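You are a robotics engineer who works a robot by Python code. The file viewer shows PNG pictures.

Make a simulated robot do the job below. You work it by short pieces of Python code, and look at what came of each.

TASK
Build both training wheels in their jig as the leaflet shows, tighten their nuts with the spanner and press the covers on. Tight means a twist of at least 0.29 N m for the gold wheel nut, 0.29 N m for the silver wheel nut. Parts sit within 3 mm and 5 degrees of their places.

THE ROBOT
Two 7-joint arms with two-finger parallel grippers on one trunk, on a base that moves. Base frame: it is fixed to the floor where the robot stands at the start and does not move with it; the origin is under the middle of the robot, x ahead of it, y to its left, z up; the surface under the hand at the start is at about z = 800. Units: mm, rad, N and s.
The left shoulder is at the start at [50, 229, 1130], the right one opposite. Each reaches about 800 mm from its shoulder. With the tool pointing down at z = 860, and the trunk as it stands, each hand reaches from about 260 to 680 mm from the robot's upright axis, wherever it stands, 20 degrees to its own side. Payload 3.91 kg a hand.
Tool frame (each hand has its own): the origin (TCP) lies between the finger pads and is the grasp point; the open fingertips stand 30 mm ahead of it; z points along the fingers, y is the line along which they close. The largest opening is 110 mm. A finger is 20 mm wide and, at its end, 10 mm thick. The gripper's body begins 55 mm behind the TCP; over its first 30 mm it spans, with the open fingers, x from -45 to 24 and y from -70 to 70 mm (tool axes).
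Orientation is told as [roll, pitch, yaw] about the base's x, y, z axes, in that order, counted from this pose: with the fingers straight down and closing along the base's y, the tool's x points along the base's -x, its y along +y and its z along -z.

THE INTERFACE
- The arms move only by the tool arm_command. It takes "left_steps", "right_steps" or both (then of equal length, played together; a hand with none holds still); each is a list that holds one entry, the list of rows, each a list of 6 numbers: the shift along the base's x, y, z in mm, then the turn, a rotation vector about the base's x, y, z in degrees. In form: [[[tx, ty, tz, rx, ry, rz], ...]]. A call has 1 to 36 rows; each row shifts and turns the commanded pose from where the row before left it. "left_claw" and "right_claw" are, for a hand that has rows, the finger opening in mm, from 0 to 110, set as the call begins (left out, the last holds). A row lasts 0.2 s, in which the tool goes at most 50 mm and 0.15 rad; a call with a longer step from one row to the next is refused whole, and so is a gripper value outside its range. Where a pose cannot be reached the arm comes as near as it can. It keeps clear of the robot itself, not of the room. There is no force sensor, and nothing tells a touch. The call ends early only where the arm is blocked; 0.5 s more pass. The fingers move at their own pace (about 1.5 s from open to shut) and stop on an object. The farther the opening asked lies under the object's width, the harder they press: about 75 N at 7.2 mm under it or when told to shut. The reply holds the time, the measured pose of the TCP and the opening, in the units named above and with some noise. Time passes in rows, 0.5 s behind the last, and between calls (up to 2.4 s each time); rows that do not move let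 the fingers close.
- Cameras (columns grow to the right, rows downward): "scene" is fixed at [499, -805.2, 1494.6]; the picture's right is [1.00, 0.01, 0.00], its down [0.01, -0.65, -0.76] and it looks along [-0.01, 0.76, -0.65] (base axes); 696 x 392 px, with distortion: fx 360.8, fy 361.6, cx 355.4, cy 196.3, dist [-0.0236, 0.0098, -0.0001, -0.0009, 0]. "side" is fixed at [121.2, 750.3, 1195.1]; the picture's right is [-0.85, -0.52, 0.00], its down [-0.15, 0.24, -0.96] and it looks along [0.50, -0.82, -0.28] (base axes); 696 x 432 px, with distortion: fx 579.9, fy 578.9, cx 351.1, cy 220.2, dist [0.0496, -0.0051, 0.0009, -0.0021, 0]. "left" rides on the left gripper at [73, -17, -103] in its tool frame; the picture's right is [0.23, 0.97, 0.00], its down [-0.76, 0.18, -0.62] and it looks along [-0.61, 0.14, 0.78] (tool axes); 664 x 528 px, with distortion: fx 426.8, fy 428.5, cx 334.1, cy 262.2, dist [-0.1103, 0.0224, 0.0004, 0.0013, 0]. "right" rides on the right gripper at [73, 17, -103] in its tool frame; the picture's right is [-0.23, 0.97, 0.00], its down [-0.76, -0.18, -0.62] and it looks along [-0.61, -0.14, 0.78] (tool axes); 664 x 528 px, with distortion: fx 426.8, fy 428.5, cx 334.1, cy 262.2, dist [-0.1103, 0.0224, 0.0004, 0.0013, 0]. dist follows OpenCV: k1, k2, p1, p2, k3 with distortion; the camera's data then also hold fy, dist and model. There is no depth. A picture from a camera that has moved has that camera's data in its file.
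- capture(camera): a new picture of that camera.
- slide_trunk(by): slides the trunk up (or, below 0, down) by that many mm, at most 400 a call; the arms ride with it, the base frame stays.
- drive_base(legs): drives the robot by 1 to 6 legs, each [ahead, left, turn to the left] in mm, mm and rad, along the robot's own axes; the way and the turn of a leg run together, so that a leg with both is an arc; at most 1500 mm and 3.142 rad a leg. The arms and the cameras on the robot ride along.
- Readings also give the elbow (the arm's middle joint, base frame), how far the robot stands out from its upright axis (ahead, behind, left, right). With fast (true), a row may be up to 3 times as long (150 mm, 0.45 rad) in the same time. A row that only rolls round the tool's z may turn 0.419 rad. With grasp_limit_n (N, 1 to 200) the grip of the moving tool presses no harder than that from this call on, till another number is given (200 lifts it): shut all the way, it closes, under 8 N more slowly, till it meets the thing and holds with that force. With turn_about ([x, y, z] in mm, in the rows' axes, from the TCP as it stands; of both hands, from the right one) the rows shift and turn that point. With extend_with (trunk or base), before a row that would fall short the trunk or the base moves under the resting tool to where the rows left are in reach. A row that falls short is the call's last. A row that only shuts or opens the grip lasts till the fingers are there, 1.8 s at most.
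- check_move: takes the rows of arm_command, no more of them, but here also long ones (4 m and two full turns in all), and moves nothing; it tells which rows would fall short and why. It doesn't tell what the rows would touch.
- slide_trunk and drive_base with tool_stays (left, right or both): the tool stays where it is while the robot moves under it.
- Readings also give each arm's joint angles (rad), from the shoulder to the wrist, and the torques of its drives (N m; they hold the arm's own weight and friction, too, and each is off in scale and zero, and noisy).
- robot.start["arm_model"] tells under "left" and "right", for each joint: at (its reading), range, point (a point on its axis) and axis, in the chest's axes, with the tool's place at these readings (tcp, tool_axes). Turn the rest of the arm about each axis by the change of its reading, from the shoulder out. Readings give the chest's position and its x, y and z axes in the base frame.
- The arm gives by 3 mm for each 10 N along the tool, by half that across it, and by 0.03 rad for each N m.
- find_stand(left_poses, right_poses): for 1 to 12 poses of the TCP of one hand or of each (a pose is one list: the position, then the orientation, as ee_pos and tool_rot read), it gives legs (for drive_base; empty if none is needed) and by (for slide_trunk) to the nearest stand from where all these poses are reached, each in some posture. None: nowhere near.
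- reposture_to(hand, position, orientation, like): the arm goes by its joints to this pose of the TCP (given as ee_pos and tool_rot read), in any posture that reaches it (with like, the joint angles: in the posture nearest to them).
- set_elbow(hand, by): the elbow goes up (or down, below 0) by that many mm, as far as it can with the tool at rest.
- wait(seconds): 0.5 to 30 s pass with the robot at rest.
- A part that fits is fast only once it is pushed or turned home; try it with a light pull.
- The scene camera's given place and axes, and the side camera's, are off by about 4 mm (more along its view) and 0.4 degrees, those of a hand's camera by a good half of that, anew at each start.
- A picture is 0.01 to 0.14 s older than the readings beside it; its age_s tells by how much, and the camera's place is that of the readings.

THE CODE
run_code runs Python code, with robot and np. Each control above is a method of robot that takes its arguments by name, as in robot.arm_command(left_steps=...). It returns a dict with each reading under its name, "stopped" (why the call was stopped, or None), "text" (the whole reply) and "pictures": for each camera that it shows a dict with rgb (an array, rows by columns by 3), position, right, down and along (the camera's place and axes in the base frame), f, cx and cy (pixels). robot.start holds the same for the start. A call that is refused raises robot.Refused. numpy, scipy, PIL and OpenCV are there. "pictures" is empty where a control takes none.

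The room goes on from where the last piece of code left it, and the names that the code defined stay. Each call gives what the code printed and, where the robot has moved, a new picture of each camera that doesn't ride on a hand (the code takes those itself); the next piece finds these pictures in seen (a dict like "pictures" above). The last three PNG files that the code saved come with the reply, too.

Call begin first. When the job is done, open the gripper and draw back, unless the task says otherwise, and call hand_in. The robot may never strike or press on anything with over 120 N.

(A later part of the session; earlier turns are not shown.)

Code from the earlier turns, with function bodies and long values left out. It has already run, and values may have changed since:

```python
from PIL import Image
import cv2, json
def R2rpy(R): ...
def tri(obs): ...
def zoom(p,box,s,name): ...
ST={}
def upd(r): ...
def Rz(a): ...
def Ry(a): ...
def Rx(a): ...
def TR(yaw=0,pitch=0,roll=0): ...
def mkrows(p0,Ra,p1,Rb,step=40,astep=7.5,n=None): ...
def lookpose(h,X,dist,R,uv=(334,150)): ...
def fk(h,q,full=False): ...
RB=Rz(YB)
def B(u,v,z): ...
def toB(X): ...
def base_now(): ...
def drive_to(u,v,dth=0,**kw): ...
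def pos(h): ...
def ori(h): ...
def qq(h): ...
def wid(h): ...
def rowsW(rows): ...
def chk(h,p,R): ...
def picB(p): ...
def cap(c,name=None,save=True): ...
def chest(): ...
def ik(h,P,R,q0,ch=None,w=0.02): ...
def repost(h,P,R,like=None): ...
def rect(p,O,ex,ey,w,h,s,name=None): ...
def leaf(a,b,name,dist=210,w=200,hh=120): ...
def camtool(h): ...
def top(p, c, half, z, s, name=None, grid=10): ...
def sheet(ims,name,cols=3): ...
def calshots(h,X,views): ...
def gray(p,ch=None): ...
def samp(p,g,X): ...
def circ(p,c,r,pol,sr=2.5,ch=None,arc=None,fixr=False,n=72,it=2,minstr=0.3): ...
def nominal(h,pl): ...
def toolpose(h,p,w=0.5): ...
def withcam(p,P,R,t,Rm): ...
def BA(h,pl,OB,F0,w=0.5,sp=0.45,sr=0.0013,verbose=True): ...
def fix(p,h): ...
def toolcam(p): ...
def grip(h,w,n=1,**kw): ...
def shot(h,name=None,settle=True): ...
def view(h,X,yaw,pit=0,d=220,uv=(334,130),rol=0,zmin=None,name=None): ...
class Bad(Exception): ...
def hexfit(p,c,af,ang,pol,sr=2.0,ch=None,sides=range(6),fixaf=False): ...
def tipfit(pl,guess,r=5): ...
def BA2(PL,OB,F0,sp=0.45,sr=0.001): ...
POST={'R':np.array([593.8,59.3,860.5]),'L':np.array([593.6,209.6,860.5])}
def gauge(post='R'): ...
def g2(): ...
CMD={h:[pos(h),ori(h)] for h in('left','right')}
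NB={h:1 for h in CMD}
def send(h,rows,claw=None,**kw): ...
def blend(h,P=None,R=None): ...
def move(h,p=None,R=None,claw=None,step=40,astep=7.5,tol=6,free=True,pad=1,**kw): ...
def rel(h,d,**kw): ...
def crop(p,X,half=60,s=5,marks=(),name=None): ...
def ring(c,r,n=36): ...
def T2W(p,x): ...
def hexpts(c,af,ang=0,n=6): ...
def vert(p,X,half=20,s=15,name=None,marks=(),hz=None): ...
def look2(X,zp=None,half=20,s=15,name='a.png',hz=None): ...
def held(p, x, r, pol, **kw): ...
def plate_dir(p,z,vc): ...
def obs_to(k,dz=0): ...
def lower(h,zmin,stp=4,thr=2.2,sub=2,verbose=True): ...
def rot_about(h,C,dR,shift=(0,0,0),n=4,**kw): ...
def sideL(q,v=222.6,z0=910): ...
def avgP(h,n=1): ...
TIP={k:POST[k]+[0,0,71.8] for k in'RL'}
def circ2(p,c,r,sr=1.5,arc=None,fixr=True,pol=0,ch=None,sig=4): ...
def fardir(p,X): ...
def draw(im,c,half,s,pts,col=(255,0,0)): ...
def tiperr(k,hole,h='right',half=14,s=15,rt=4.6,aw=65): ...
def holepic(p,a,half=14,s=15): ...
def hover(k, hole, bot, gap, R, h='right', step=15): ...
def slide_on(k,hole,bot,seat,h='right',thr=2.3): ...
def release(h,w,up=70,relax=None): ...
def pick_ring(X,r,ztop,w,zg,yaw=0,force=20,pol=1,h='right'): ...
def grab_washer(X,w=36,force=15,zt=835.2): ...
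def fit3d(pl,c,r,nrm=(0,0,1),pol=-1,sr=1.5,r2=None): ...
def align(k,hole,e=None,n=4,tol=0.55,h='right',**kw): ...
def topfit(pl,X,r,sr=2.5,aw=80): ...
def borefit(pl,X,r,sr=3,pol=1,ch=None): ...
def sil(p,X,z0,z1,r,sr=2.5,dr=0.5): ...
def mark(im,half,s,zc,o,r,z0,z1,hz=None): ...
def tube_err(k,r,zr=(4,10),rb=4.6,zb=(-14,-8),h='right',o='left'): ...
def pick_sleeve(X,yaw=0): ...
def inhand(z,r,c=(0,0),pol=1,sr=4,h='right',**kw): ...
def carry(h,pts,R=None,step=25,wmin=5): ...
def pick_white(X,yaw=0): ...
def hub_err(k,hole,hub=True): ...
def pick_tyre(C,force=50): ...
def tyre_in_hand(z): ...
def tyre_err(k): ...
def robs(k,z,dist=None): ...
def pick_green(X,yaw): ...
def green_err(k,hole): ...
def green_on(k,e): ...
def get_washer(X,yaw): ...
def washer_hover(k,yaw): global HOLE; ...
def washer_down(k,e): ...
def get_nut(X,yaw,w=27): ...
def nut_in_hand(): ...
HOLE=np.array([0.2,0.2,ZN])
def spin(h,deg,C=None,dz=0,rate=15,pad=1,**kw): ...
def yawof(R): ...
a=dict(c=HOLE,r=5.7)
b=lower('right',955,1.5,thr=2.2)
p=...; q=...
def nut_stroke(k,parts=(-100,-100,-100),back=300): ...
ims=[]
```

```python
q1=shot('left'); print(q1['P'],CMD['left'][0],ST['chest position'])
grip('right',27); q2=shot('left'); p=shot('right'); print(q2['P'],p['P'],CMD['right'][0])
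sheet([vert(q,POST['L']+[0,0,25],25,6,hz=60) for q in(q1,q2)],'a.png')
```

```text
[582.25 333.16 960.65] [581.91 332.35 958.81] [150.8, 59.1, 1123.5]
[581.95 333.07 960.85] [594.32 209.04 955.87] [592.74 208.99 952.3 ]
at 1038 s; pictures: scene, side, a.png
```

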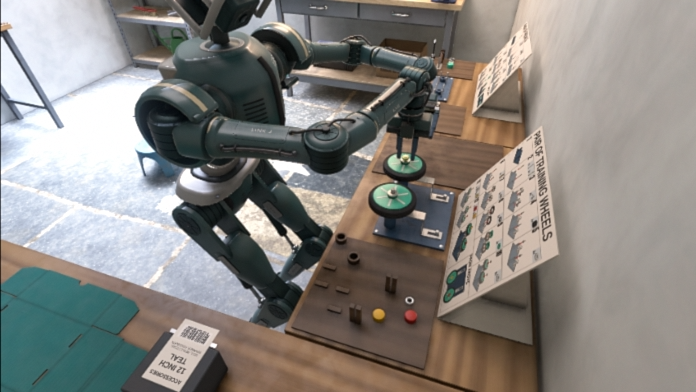

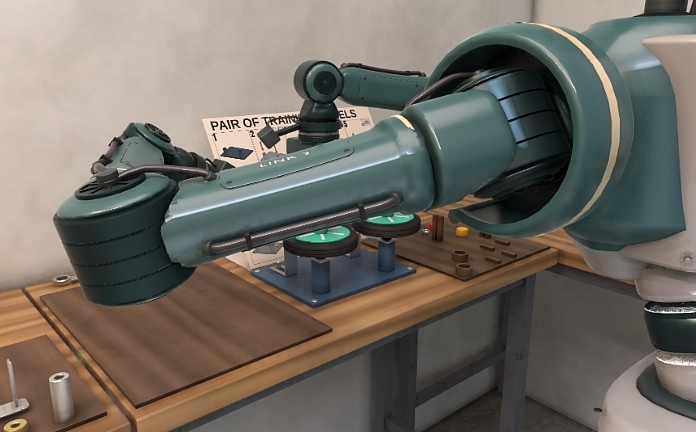

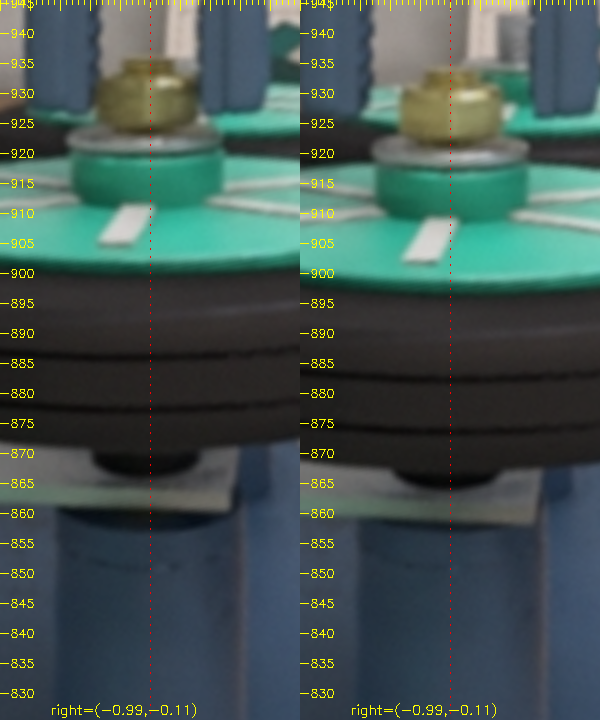

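```python
def resync(h,n=1):
    p=shot(h); CMD[h]=[p['P'].copy(),p['Rt'].copy()]; NB[h]=2
def nut_stroke(k,z,parts=(-75,)*4,back=300,C0=None):
    C0=POST[k][:2] if C0 is None else np.array(C0)
    if wid('right')<24: grip('right',27)
    spin('right',back,C=CMD['right'][0][:2].copy(),rate=20)
    resync('right'); move('right',[*C0,z],TR(round(yawof(CMD['right'][1]))),free=False,pad=2)
    grip('right',0,grasp_limit_n=7); p=shot('right'); w0=wid('right'); done=0; zd=p['P'][2]-0.8
    for d in parts:
        zd+=d/360*1.5; dz=float(np.clip(zd-p['P'][2],-1.2,0))
        spin('right',d,C=CMD['right'][0][:2].copy(),dz=dz,rate=8); done+=d
        p=shot('right',settle=False); e=p['P']-CMD['right'][0]
        print(' yaw %.1f cmd %.1f'%(yawof(p['Rt']),yawof(CMD['right'][1])),p['P'],'zd %.1f'%zd,e,'w',w0,p['w'],ST['right_joint torques'][6])
        if p['w']>w0+0.4: print('resist'); break
    q=shot('left',settle=False)
    return np.vstack([holepic(p,a,14,11),vert(q,TIP[k]+[0,0,-8],14,11)]),done
im,d=nut_stroke('L',953.3,C0=(593.4,209.5)); sheet([im],'a.png')
```

```text
yaw 138.2 cmd 138.0 [593.03 209.45 953.92] zd 953.1 [-0.37 -0.05  1.73] w 16.8 16.8 -0.05
 yaw 63.0 cmd 63.0 [592.5  209.85 952.96] zd 952.8 [-0.9   0.35  1.93] w 16.8 16.8 -0.09
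 yaw -12.2 cmd -12.0 [591.93 209.81 951.64] zd 952.4 [-1.47  0.31  1.12] w 16.8 16.8 -0.04
 yaw -87.2 cmd -87.0 [592.78 209.77 952.42] zd 952.1 [-0.62  0.27  1.9 ] w 16.8 16.5 -0.07
at 1054 s; pictures: scene, side, a.png
```

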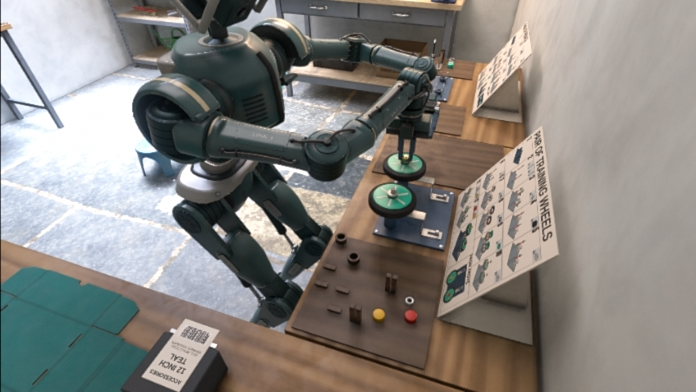

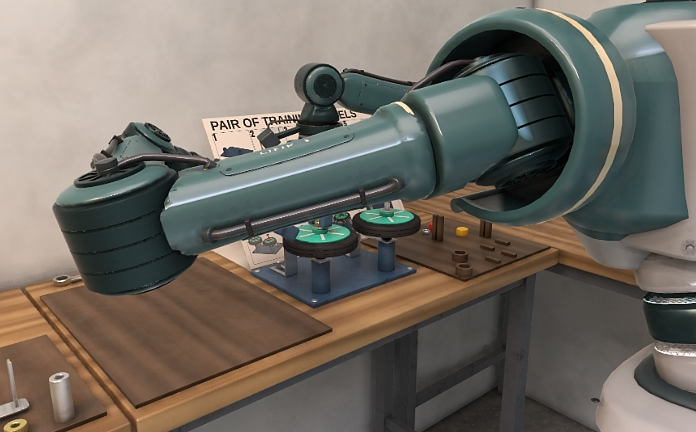

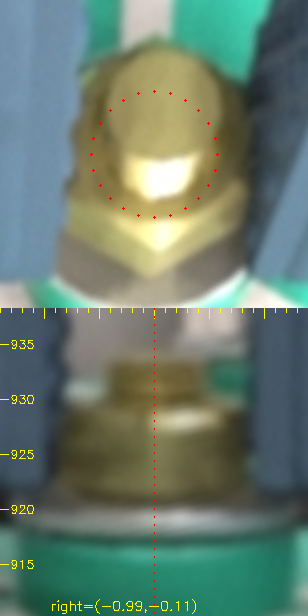

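```python
def nut_snug(k,z,C0,stepd=-15,back=300,maxn=20):
    if wid('right')<24: grip('right',27)
    if back: spin('right',back,C=CMD['right'][0][:2].copy(),rate=20)
    resync('right'); move('right',[*C0,z],TR(round(yawof(CMD['right'][1]))),free=False,pad=2)
    grip('right',0,grasp_limit_n=7); p=shot('right'); w0=wid('right'); zd=p['P'][2]-0.8; ims=[]; t0=[]
    for i in range(maxn):
        zd+=stepd/360*1.5; dz=float(np.clip(zd-p['P'][2],-0.5,0))
        spin('right',stepd,C=CMD['right'][0][:2].copy(),dz=dz,rate=5)
        p=shot('right',settle=False); tq=ST['right_joint torques'][6]
        print(' yaw %.1f cmd %.1f z %.1f w %.1f tq %.2f'%(yawof(p['Rt']),yawof(CMD['right'][1]),p['P'][2],p['w'],tq))
        ims.append(holepic(p,a,14,9))
        if p['w']>w0+0.35 or abs(tq+0.08)>0.17: print('resist'); break
    q=shot('left',settle=False)
    sheet(ims[-3:]+[vert(q,TIP[k]+[0,0,-8],14,9)],'a.png',4)
nut_snug('L',952.3,(593.0,209.6),maxn=12)
```

```text
yaw -162.1 cmd -162.0 z 953.2 w 16.9 tq -0.06
 yaw -177.0 cmd -177.0 z 952.3 w 16.8 tq -0.07
 yaw 167.9 cmd 168.0 z 952.6 w 16.7 tq -0.02
 yaw 152.9 cmd 153.0 z 951.5 w 16.6 tq -0.01
 yaw 138.0 cmd 138.0 z 951.2 w 16.6 tq -0.02
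 yaw 123.2 cmd 123.0 z 950.5 w 16.8 tq -0.03
 yaw 108.6 cmd 108.0 z 950.4 w 16.8 tq 0.05
 yaw 93.2 cmd 93.0 z 950.5 w 17.2 tq 0.08
 yaw 78.2 cmd 78.0 z 950.0 w 17.4 tq 0.02
resist
at 1070 s; pictures: scene, side, a.png
```

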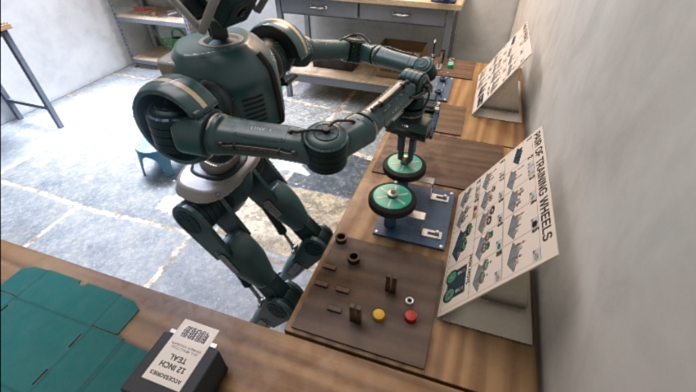

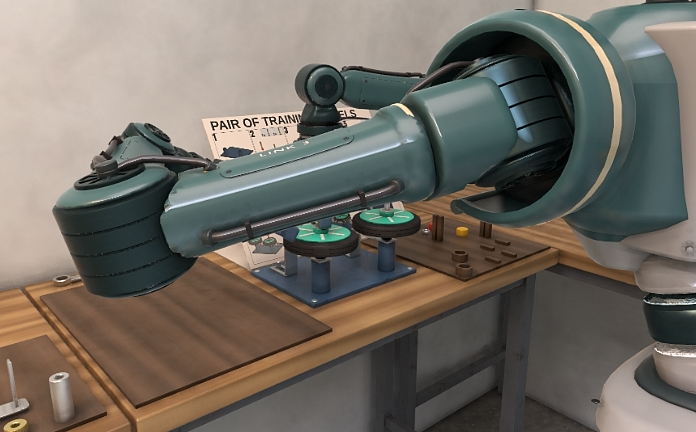

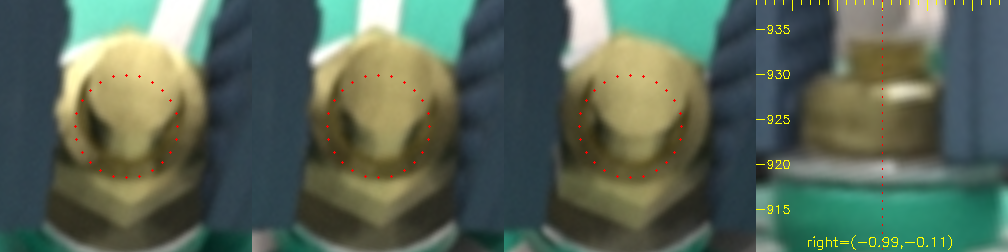

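```python
grip('right',30); resync('right'); rel('right',[0,0,35],step=10)
qa=shot('left'); ima=vert(qa,TIP['L']+[0,0,-8],16,13)
move('right',[620,0,995],TR(20)); move('right',[694,-156.8,985],TR(-18.6))
obs_to('R',12)
zP=get_nut([694,-156.8],-18.6); ZN=zP-814
carry('right',[[600,-20,995]],TR(100),step=25); carry('right',[[594,50,990]],TR(222),step=25)
p=shot('right'); tc=toolcam(p); b=hexfit(tc,[0,0,ZN+0.7],17,30,0,sr=2,sides=[2,3],fixaf=True); print(b,qq('right'))
a=dict(c=np.array([0,0.2,ZN]),r=5.7); sheet([holepic(p,a,14,15),ima],'a.png')
```

```text
move err left [-0.71  0.56  3.5 ] [ 0.01 -0.2  -0.08]
{'c': array([ 694.3 , -156.65,  814.  ]), 'r': 5.4, 'score': np.float32(3.38833)} [-0.19 -0.01 -0.29]
16.8 [ 694.74 -156.67  837.33]
w 16.9
w 16.9
w 16.9
{'c': array([ 0.51, -0.4 , 24.03]), 'af': 17, 'ang': np.float64(18.11412056110475), 'inl': np.float64(0.7222222222222222)} [ 1.54  0.36 -1.38  1.58  1.54 -1.76 -2.66]
at 1098 s; pictures: scene, side, a.png
```

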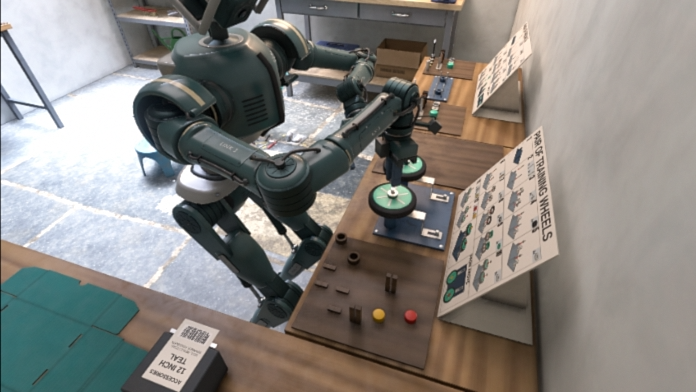

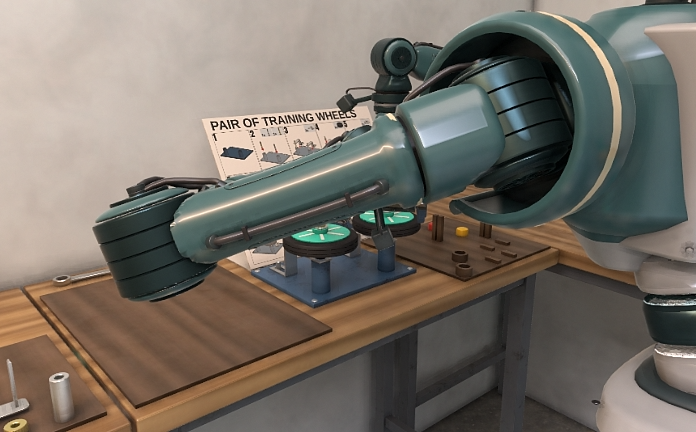

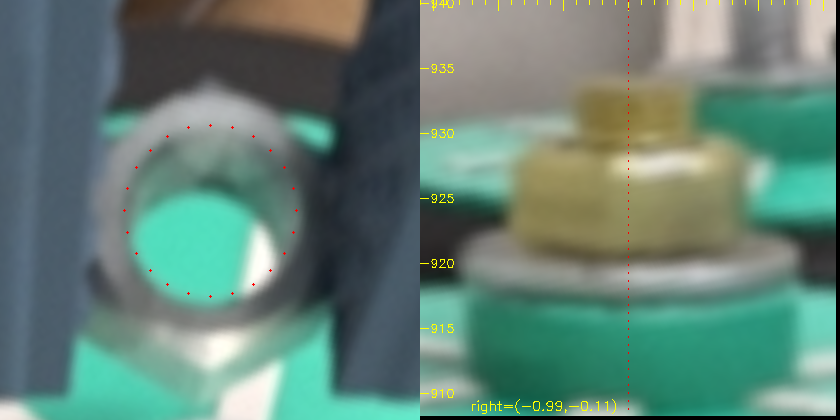

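```python
HOLE=np.array([0.5,0.1,ZN])
hover('R',HOLE,ZN+8,12,TR(222),step=15); hover('R',HOLE,ZN+8,2.5,TR(222),step=6)
e,im,p=tiperr('R',HOLE,aw=50); q=shot('left'); print(fardir(p,TIP['R']))
sheet([holepic(p,a),im,vert(q,TIP['R']+[0,0,0],16,13)],'a.png')
```

```text
tip [594.2  59.3 932.3] score 4.44 err [ 0.62 -0.34 -9.15] P-cmd [-0.08  0.37 -1.23]
-150.6143898976327
at 1100 s; pictures: scene, side, a.png
```

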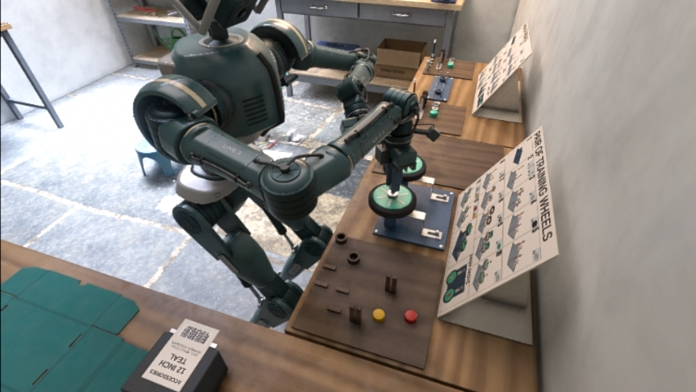

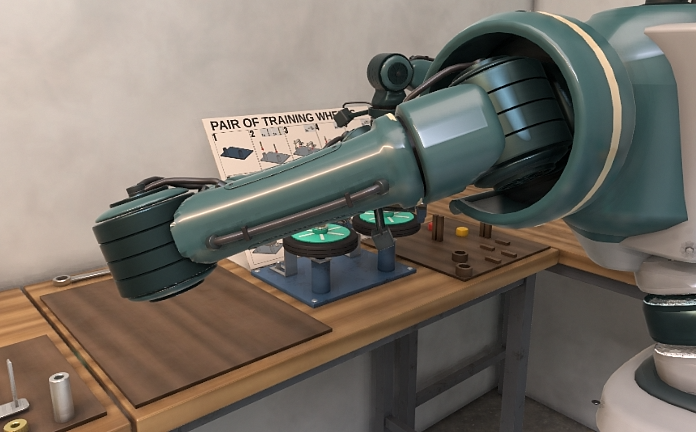

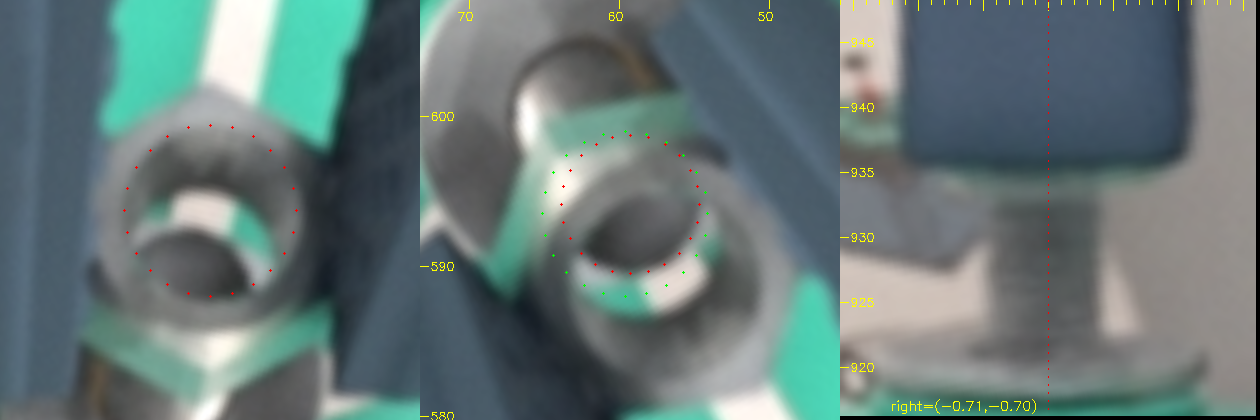

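```python
rel('right',[0.5,-0.4,0],free=False,pad=2)
b=lower('right',953,1.5,thr=1.9); p=shot('right'); print(b,T2W(p,HOLE)); ims=[holepic(p,a,14,11)]
def turn_fb(parts,press=0.5):
    p=shot('right',settle=False); zd=p['P'][2]-press; w0=p['w']
    for d in parts:
        zd+=d/360*1.5; dz=float(np.clip(zd-p['P'][2],-1.2,0))
        spin('right',d,C=CMD['right'][0][:2].copy(),dz=dz,rate=8)
        p=shot('right',settle=False); print(' yaw %.1f'%yawof(p['Rt']),p['P'],'zd %.1f'%zd,p['P']-CMD['right'][0],'w',p['w'],ST['right_joint torques'][6])
    return p
if T2W(p,HOLE)[2]<935.5:
    rel('right',[0,0,1],free=False)
    p=turn_fb([-78]*4,0); q=shot('left'); ims+=[holepic(p,a,14,11),vert(q,TIP['R']+[0,0,-5],14,11)]; print(qq('right'))
sheet(ims,'a.png')
```

```text
z 964.5 [ 0.18  0.67 -0.  ]
  z 962.6 [ 0.2   0.59 -0.41]
  z 960.8 [ 0.25  0.56 -0.67]
  z 959.1 [ 0.51  1.29 -0.9 ]
  z 957.5 [ 1.79  0.03 -0.99]
  z 957.8 [0.98 1.04 0.78]
  z 957.2 [0.21 0.13 1.67]
move err right [-0.24  1.32  3.49] [ 0.01 -0.1  -0.06]
  z 957.2 [0.46 0.61 3.23]
True [594.71  59.56 933.9 ]
 yaw 144.3 [594.5   58.85 956.51] zd 956.9 [0.7  0.16 1.83] w 16.9 -0.06
 yaw 66.1 [593.96  59.02 956.03] zd 956.6 [0.15 0.33 1.35] w 16.9 -0.08
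 yaw -12.0 [592.7   59.98 955.5 ] zd 956.3 [-1.1   1.28  0.81] w 16.9 -0.13
 yaw -89.9 [593.71  59.36 954.94] zd 955.9 [-0.1   0.67  0.25] w 16.9 -0.06
[ 1.4   0.33 -1.3   1.58  1.41 -1.79  2.78]
at 1117 s; pictures: scene, side, a.png
```

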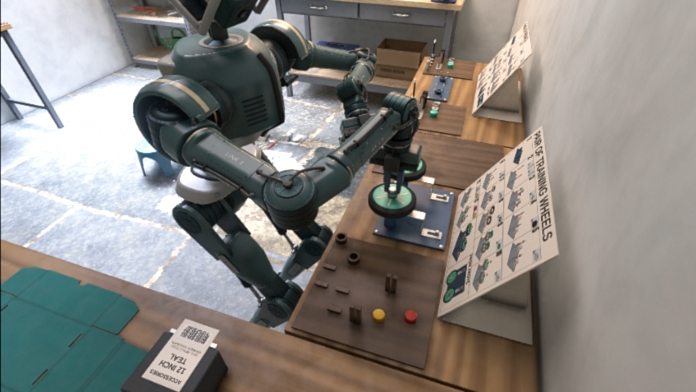

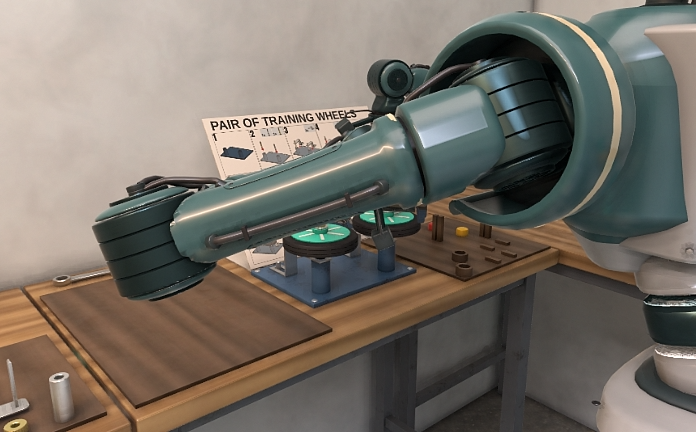

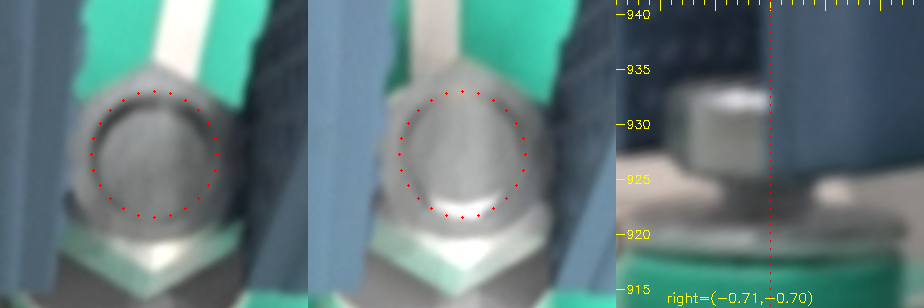

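```python
ims=[]
for z in(954.8,953.6,952.6):
    im,d=nut_stroke('R',z,C0=(593.8,59.4)); ims.append(im)
    if d>-300: break
sheet(ims,'b.png',4)
if d==-300: nut_snug('R',952.0,(593.8,59.4),maxn=16)
```

```text
move err right [-3.27 -1.41  0.6 ] [-0.13 -0.01 -0.01]
 yaw 134.7 cmd 135.0 [592.49  59.51 953.96] zd 953.8 [-1.31  0.11  0.28] w 16.5 16.5 -0.14
 yaw 59.7 cmd 60.0 [592.4   59.17 953.8 ] zd 953.5 [-1.4  -0.23  0.6 ] w 16.5 16.5 -0.06
 yaw -15.3 cmd -15.0 [593.51  59.44 953.93] zd 953.2 [-0.29  0.04  1.37] w 16.5 16.5 -0.05
 yaw -90.1 cmd -90.0 [594.15  58.49 953.28] zd 952.8 [ 0.35 -0.91  1.8 ] w 16.5 16.5 -0.07
 yaw 135.2 cmd 135.0 [593.5   58.89 952.85] zd 952.5 [-0.3  -0.51  0.36] w 16.4 16.4 -0.1
 yaw 59.9 cmd 60.0 [593.57  59.35 952.11] zd 952.2 [-0.23 -0.05  0.29] w 16.4 16.4 -0.07
 yaw -15.0 cmd -15.0 [593.53  59.33 952.  ] zd 951.9 [-0.27 -0.07  0.41] w 16.4 16.4 -0.04
 yaw -89.9 cmd -90.0 [594.1   59.71 952.31] zd 951.6 [0.3  0.31 1.16] w 16.4 16.4 -0.06
 yaw 134.7 cmd 135.0 [594.11  58.7  952.82] zd 951.8 [ 0.31 -0.7   1.33] w 16.5 16.5 -0.07
 yaw 60.0 cmd 60.0 [594.49  59.68 952.04] zd 951.5 [0.69 0.28 1.75] w 16.5 16.5 -0.05
 yaw -15.2 cmd -15.0 [593.22  59.78 952.48] zd 951.2 [-0.58  0.38  3.06] w 16.5 16.5 -0.09
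 yaw -90.0 cmd -90.0 [593.13  59.88 951.17] zd 950.9 [-0.67  0.48  2.96] w 16.5 16.5 -0.06
 yaw -165.1 cmd -165.0 z 951.0 w 16.7 tq -0.05
 yaw 179.9 cmd 180.0 z 951.0 w 16.7 tq -0.06
 yaw 164.7 cmd 165.0 z 950.6 w 16.7 tq -0.05
 yaw 150.0 cmd 150.0 z 950.3 w 16.7 tq -0.03
 yaw 135.1 cmd 135.0 z 950.4 w 16.7 tq -0.02
 yaw 119.8 cmd 120.0 z 950.6 w 16.7 tq 0.00
 yaw 104.9 cmd 105.0 z 950.5 w 16.7 tq 0.07
 yaw 90.1 cmd 90.0 z 950.3 w 16.7 tq 0.08
 yaw 74.8 cmd 75.0 z 950.6 w 17.4 tq -0.08
resist
at 1184 s; pictures: scene, side, b.png, a.png
```

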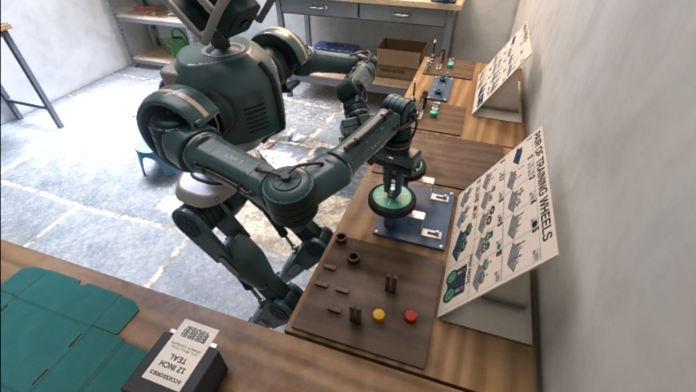

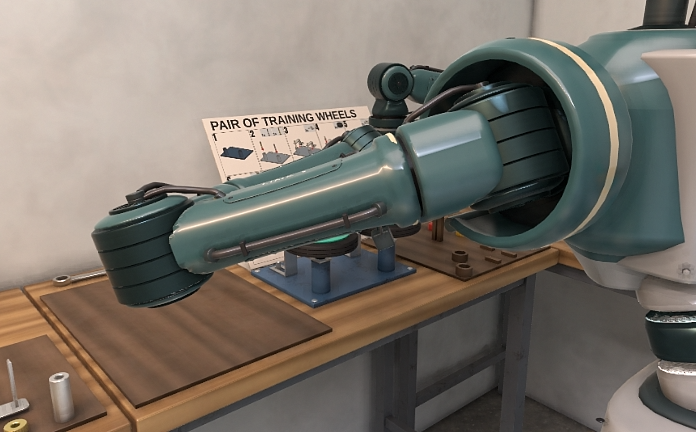

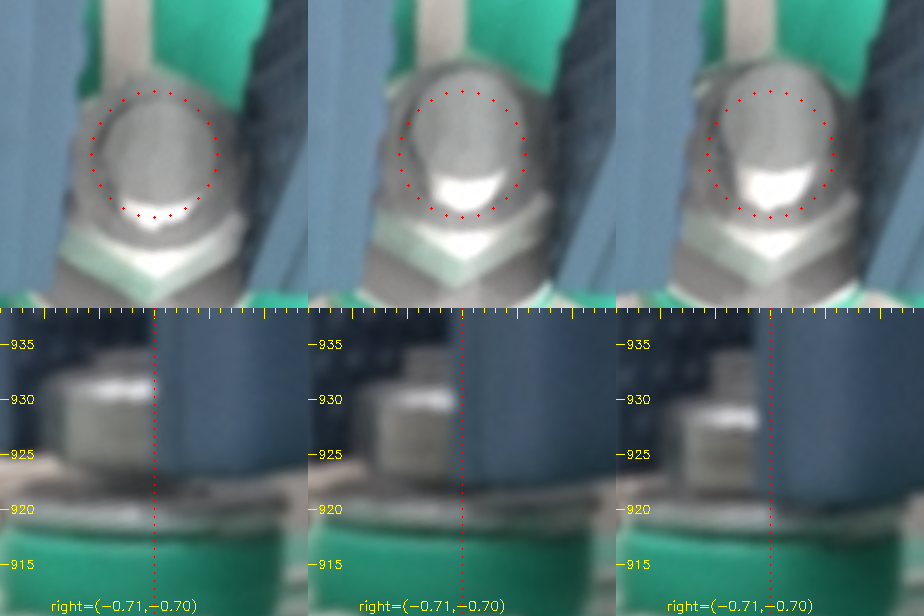

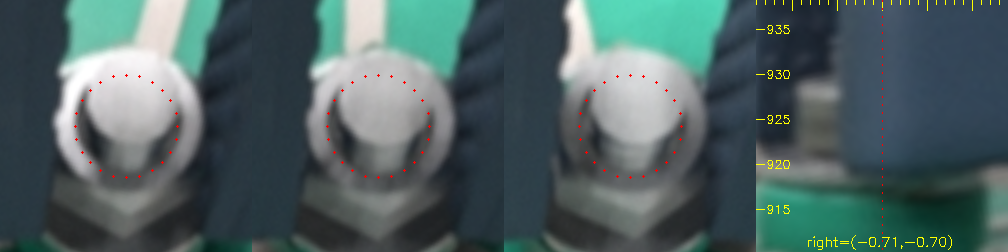

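```python
grip('right',30); resync('right'); rel('right',[0,0,40],step=10)
qa=shot('left'); ima=vert(qa,TIP['R']+[0,0,-8],16,13)
move('right',[520,-150,1000],TR(0)); resync('left')
move('left',[508,200,1040],TR(-30,-30)); move('left',[650,400,1000],TR(0,-20))
print(ST['chest position'],toB(ST['left_elbow']))
s1=view('left',[915,420,802],0,-30,290); s2=view('left',[915,420,802],0,-15,330)
top(s1,[915,420],120,804,5,'a.png',grid=20)
move('left',[560,400,1000],TR(0,0)); move('left',[420,400,950],TR(0,22)); f=shot('left')
sheet([f['rgb'][:330][::-1,::-1],ima],'b.png')
print(robot.find_stand(left_poses=[[*map(float,RB@np.array([915,420,832.])),*map(float,R2rpy(RB@TR(-90)))]]))
```

```text
[150.4, 59.2, 1130.1] [ 356.3  583.4 1102.1]
{'stopped': None, 'text': 'legs: [[75.0, 225.0, 0.0], [0.0, 0.0, -1.047]]\nby: -100.0', 'legs': [[75.0, 225.0, 0.0], [0.0, 0.0, -1.047]], 'by': -100.0, 'pictures': {}}
at 1201 s; pictures: scene, side, a.png, b.png
```

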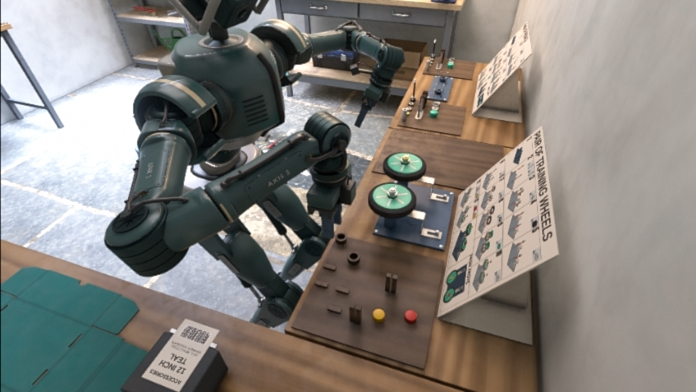

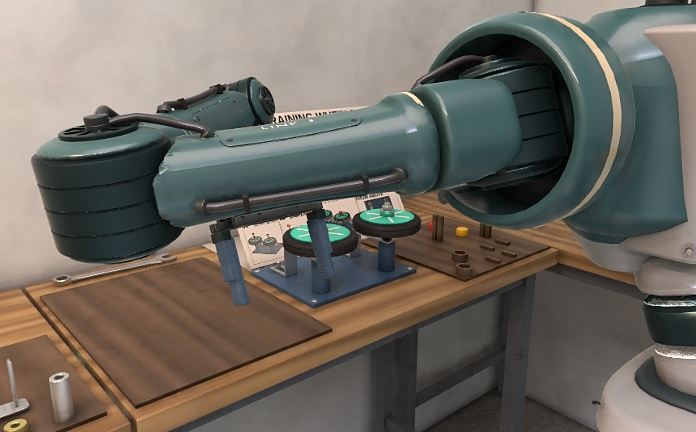

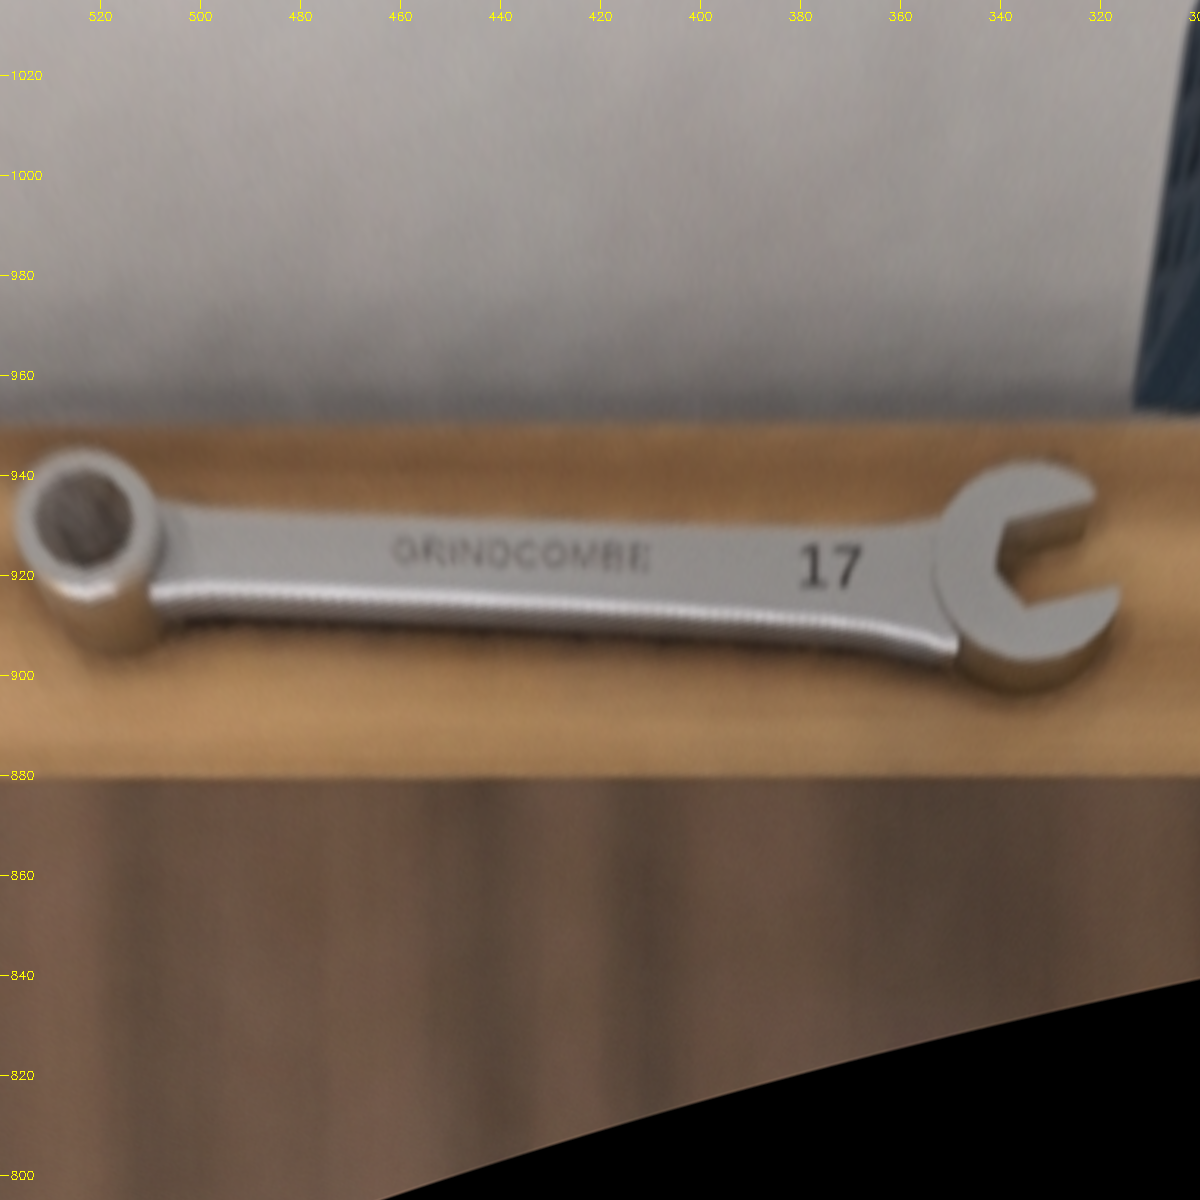

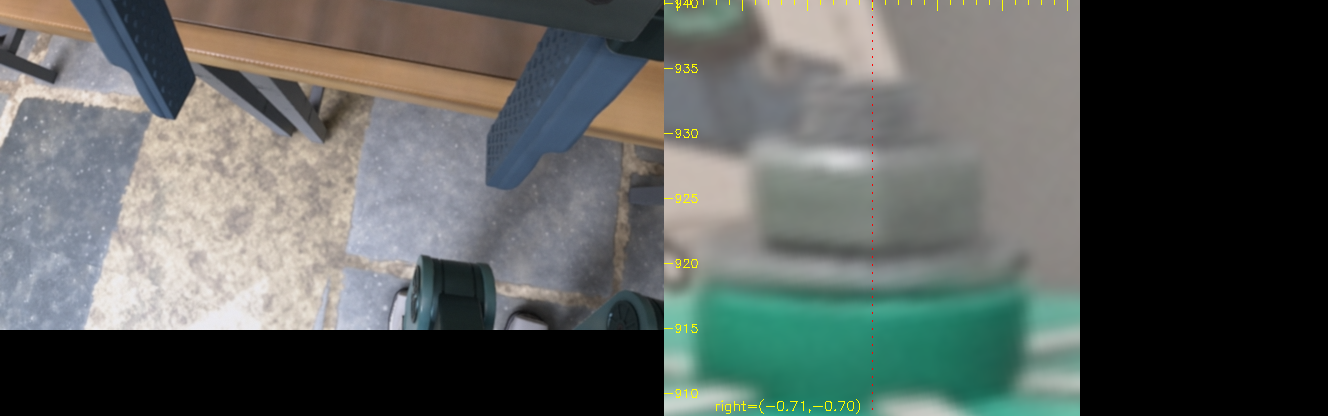

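```python
move('left',[470,380,1030],TR(0,0)); move('right',[470,-170,1030],TR(0))
def drive(u,v,dth=0):
    r=drive_to(u,v,dth)
    for h in('left','right'): resync(h)
    return r
drive(125,240); drive(200,240)
print(ST['stands out'],ST['time_s'])
kn=cap('scene',save=False); sd2=cap('side',save=False)
# wall distance by plane sweep between the two earlier views
best=[]
for u in np.arange(940,1000,2.):
    A=[cv2.GaussianBlur(rect(p,np.array([u,500,900.]),np.array([0,-1,0.]),np.array([0,0,-1.]),150,70,1).astype('f4').mean(2),(0,0),1.5) for p in(s1,s2)]
    A=[x-cv2.GaussianBlur(x,(0,0),10) for x in A]; best.append((round(float(np.corrcoef(A[0].ravel(),A[1].ravel())[0,1]),2),u))
print(best)
```

```text
base [130.3 234.8  -0. ] None
base [194.4 242.9   0. ] None
[391.0, 295.0, 577.0, 577.0] 1208.3
[(0.86, np.float64(940.0)), (0.87, np.float64(942.0)), (0.89, np.float64(944.0)), (0.9, np.float64(946.0)), (0.91, np.float64(948.0)), (0.92, np.float64(950.0)), (0.94, np.float64(952.0)), (0.95, np.float64(954.0)), (0.95, np.float64(956.0)), (0.95, np.float64(958.0)), (0.95, np.float64(960.0)), (0.93, np.float64(962.0)), (0.91, np.float64(964.0)), (0.87, np.float64(966.0)), (0.83, np.float64(968.0)), (0.77, np.float64(970.0)), (0.68, np.float64(972.0)), (0.56, np.float64(974.0)), (0.49, np.float64(976.0)), (0.48, np.float64(978.0)), (0.49, np.float64(980.0)), (0.5, np.float64(982.0)), (0.5, np.float64(984.0)), (0.49, np.float64(986.0)), (0.48, np.float64(988.0)), (0.46, np.float64(990.0)), (0.45, np.float64(992.0)), (0.43, np.float64(994.0)), (0.42, np.float64(996.0)), (0.4, np.float64(998.0))]
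at 1208 s; pictures: scene, side
```

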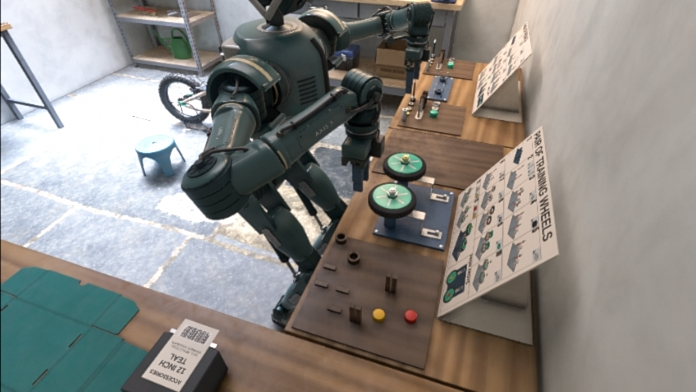

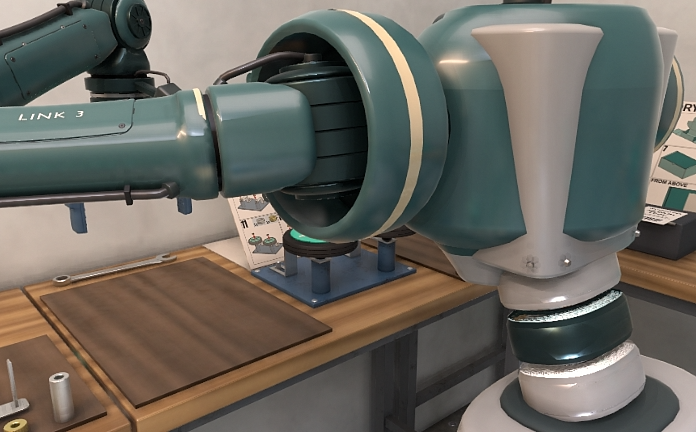

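```python
move('left',[470,470,960],TR(-90,0),claw=110); f1=shot('left')
move('left',[470,470,960],TR(-90,20)); f2=shot('left')
move('left',[560,440,1000],TR(-90,-50)); grip('right',24); 
Rr=TR(0); move('right',[590,130,1010],TR(90)); g1=shot('left'); g2=shot('right')
sheet([f1['rgb'][:330][::-1,::-1],f2['rgb'][:330][::-1,::-1]],'a.png')
print(g2['P'])
rect(g1,np.array([690,130-24,1130.]),np.array([-1,0,0.]),np.array([0,0,-1.]),200,170,4,'b.png');
Image.fromarray(g1['rgb'][::-1,::-1]).save('c.png')
```

```text
[ 589.39  131.44 1010.05]
at 1221 s; pictures: scene, side, a.png, b.png, c.png
```

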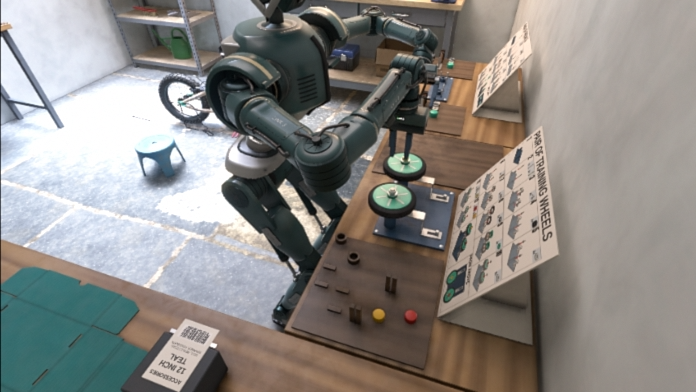

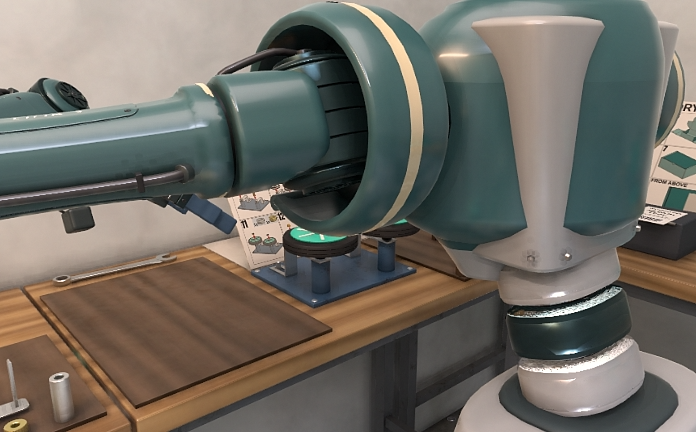

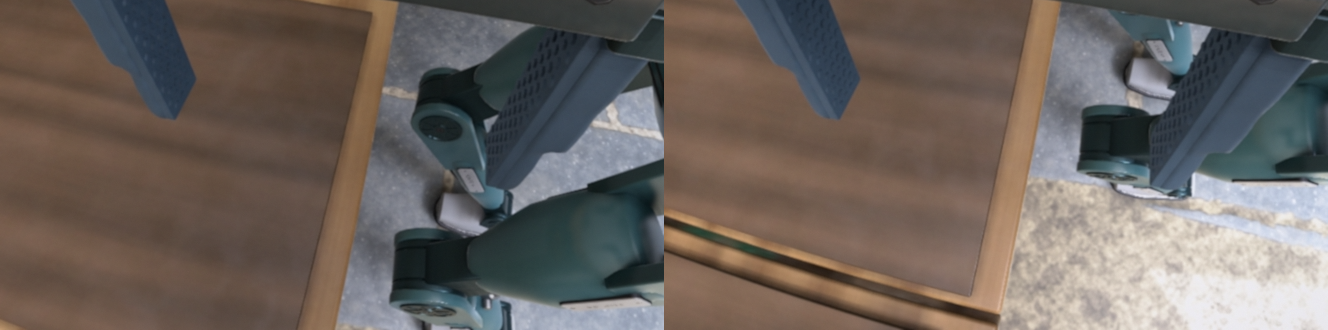

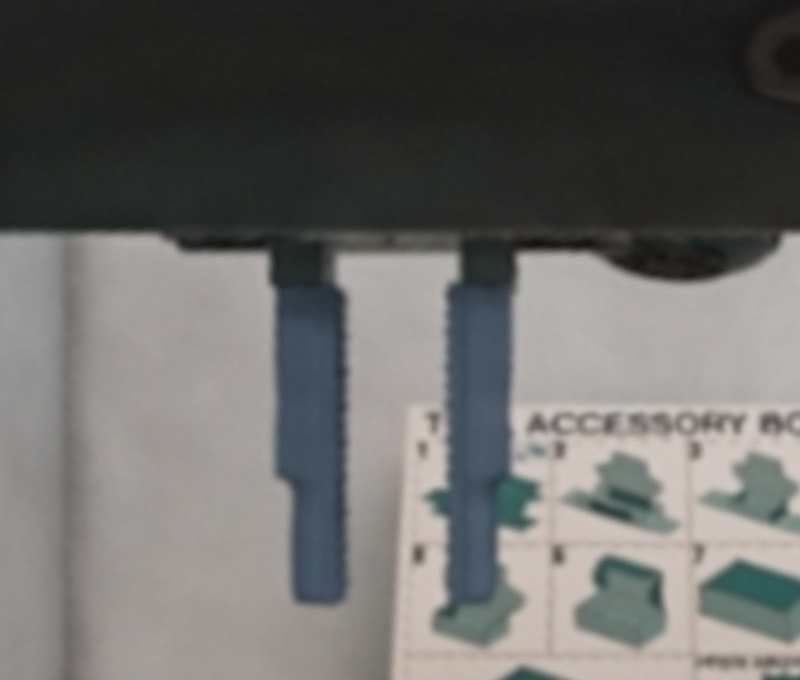

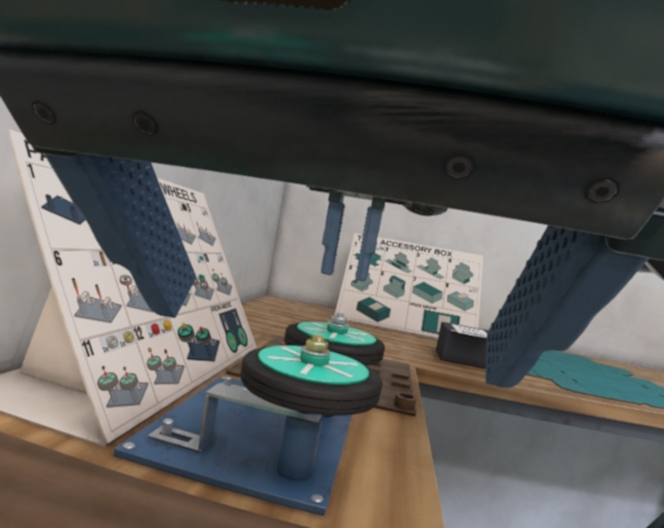

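```python
move('left',[580,440,1120],TR(-90,-55)); g1=shot('left')
rect(g1,np.array([690,131,1230.]),np.array([-1,0,0.]),np.array([0,0,-1.]),200,260,3,'b.png'); print(g1['position'])
move('left',[560,440,1030],TR(-45,-20)); move('right',[520,-20,1030],TR(0))
drive(235,243); drive(268,243); print(ST['stands out'])
s3=view('left',[915,425,802],0,-12,300); print(s3['P'],qq('left'))
top(s3,[900,425],120,806,5,'a.png',grid=20);
```

```text
[ 563.72  568.76 1118.03]
move err right [-1.96  0.4   2.9 ] [-0.06  0.06  0.05]
base [232.7 241.2   0. ] None
base [269.9 242.3   0. ] None
[422.0, 295.0, 570.0, 577.0]
[842.93 418.08 966.92] [ 1.5   0.58 -1.39  1.43  1.34 -1.57  0.83]
at 1234 s; pictures: scene, side, b.png, a.png
```

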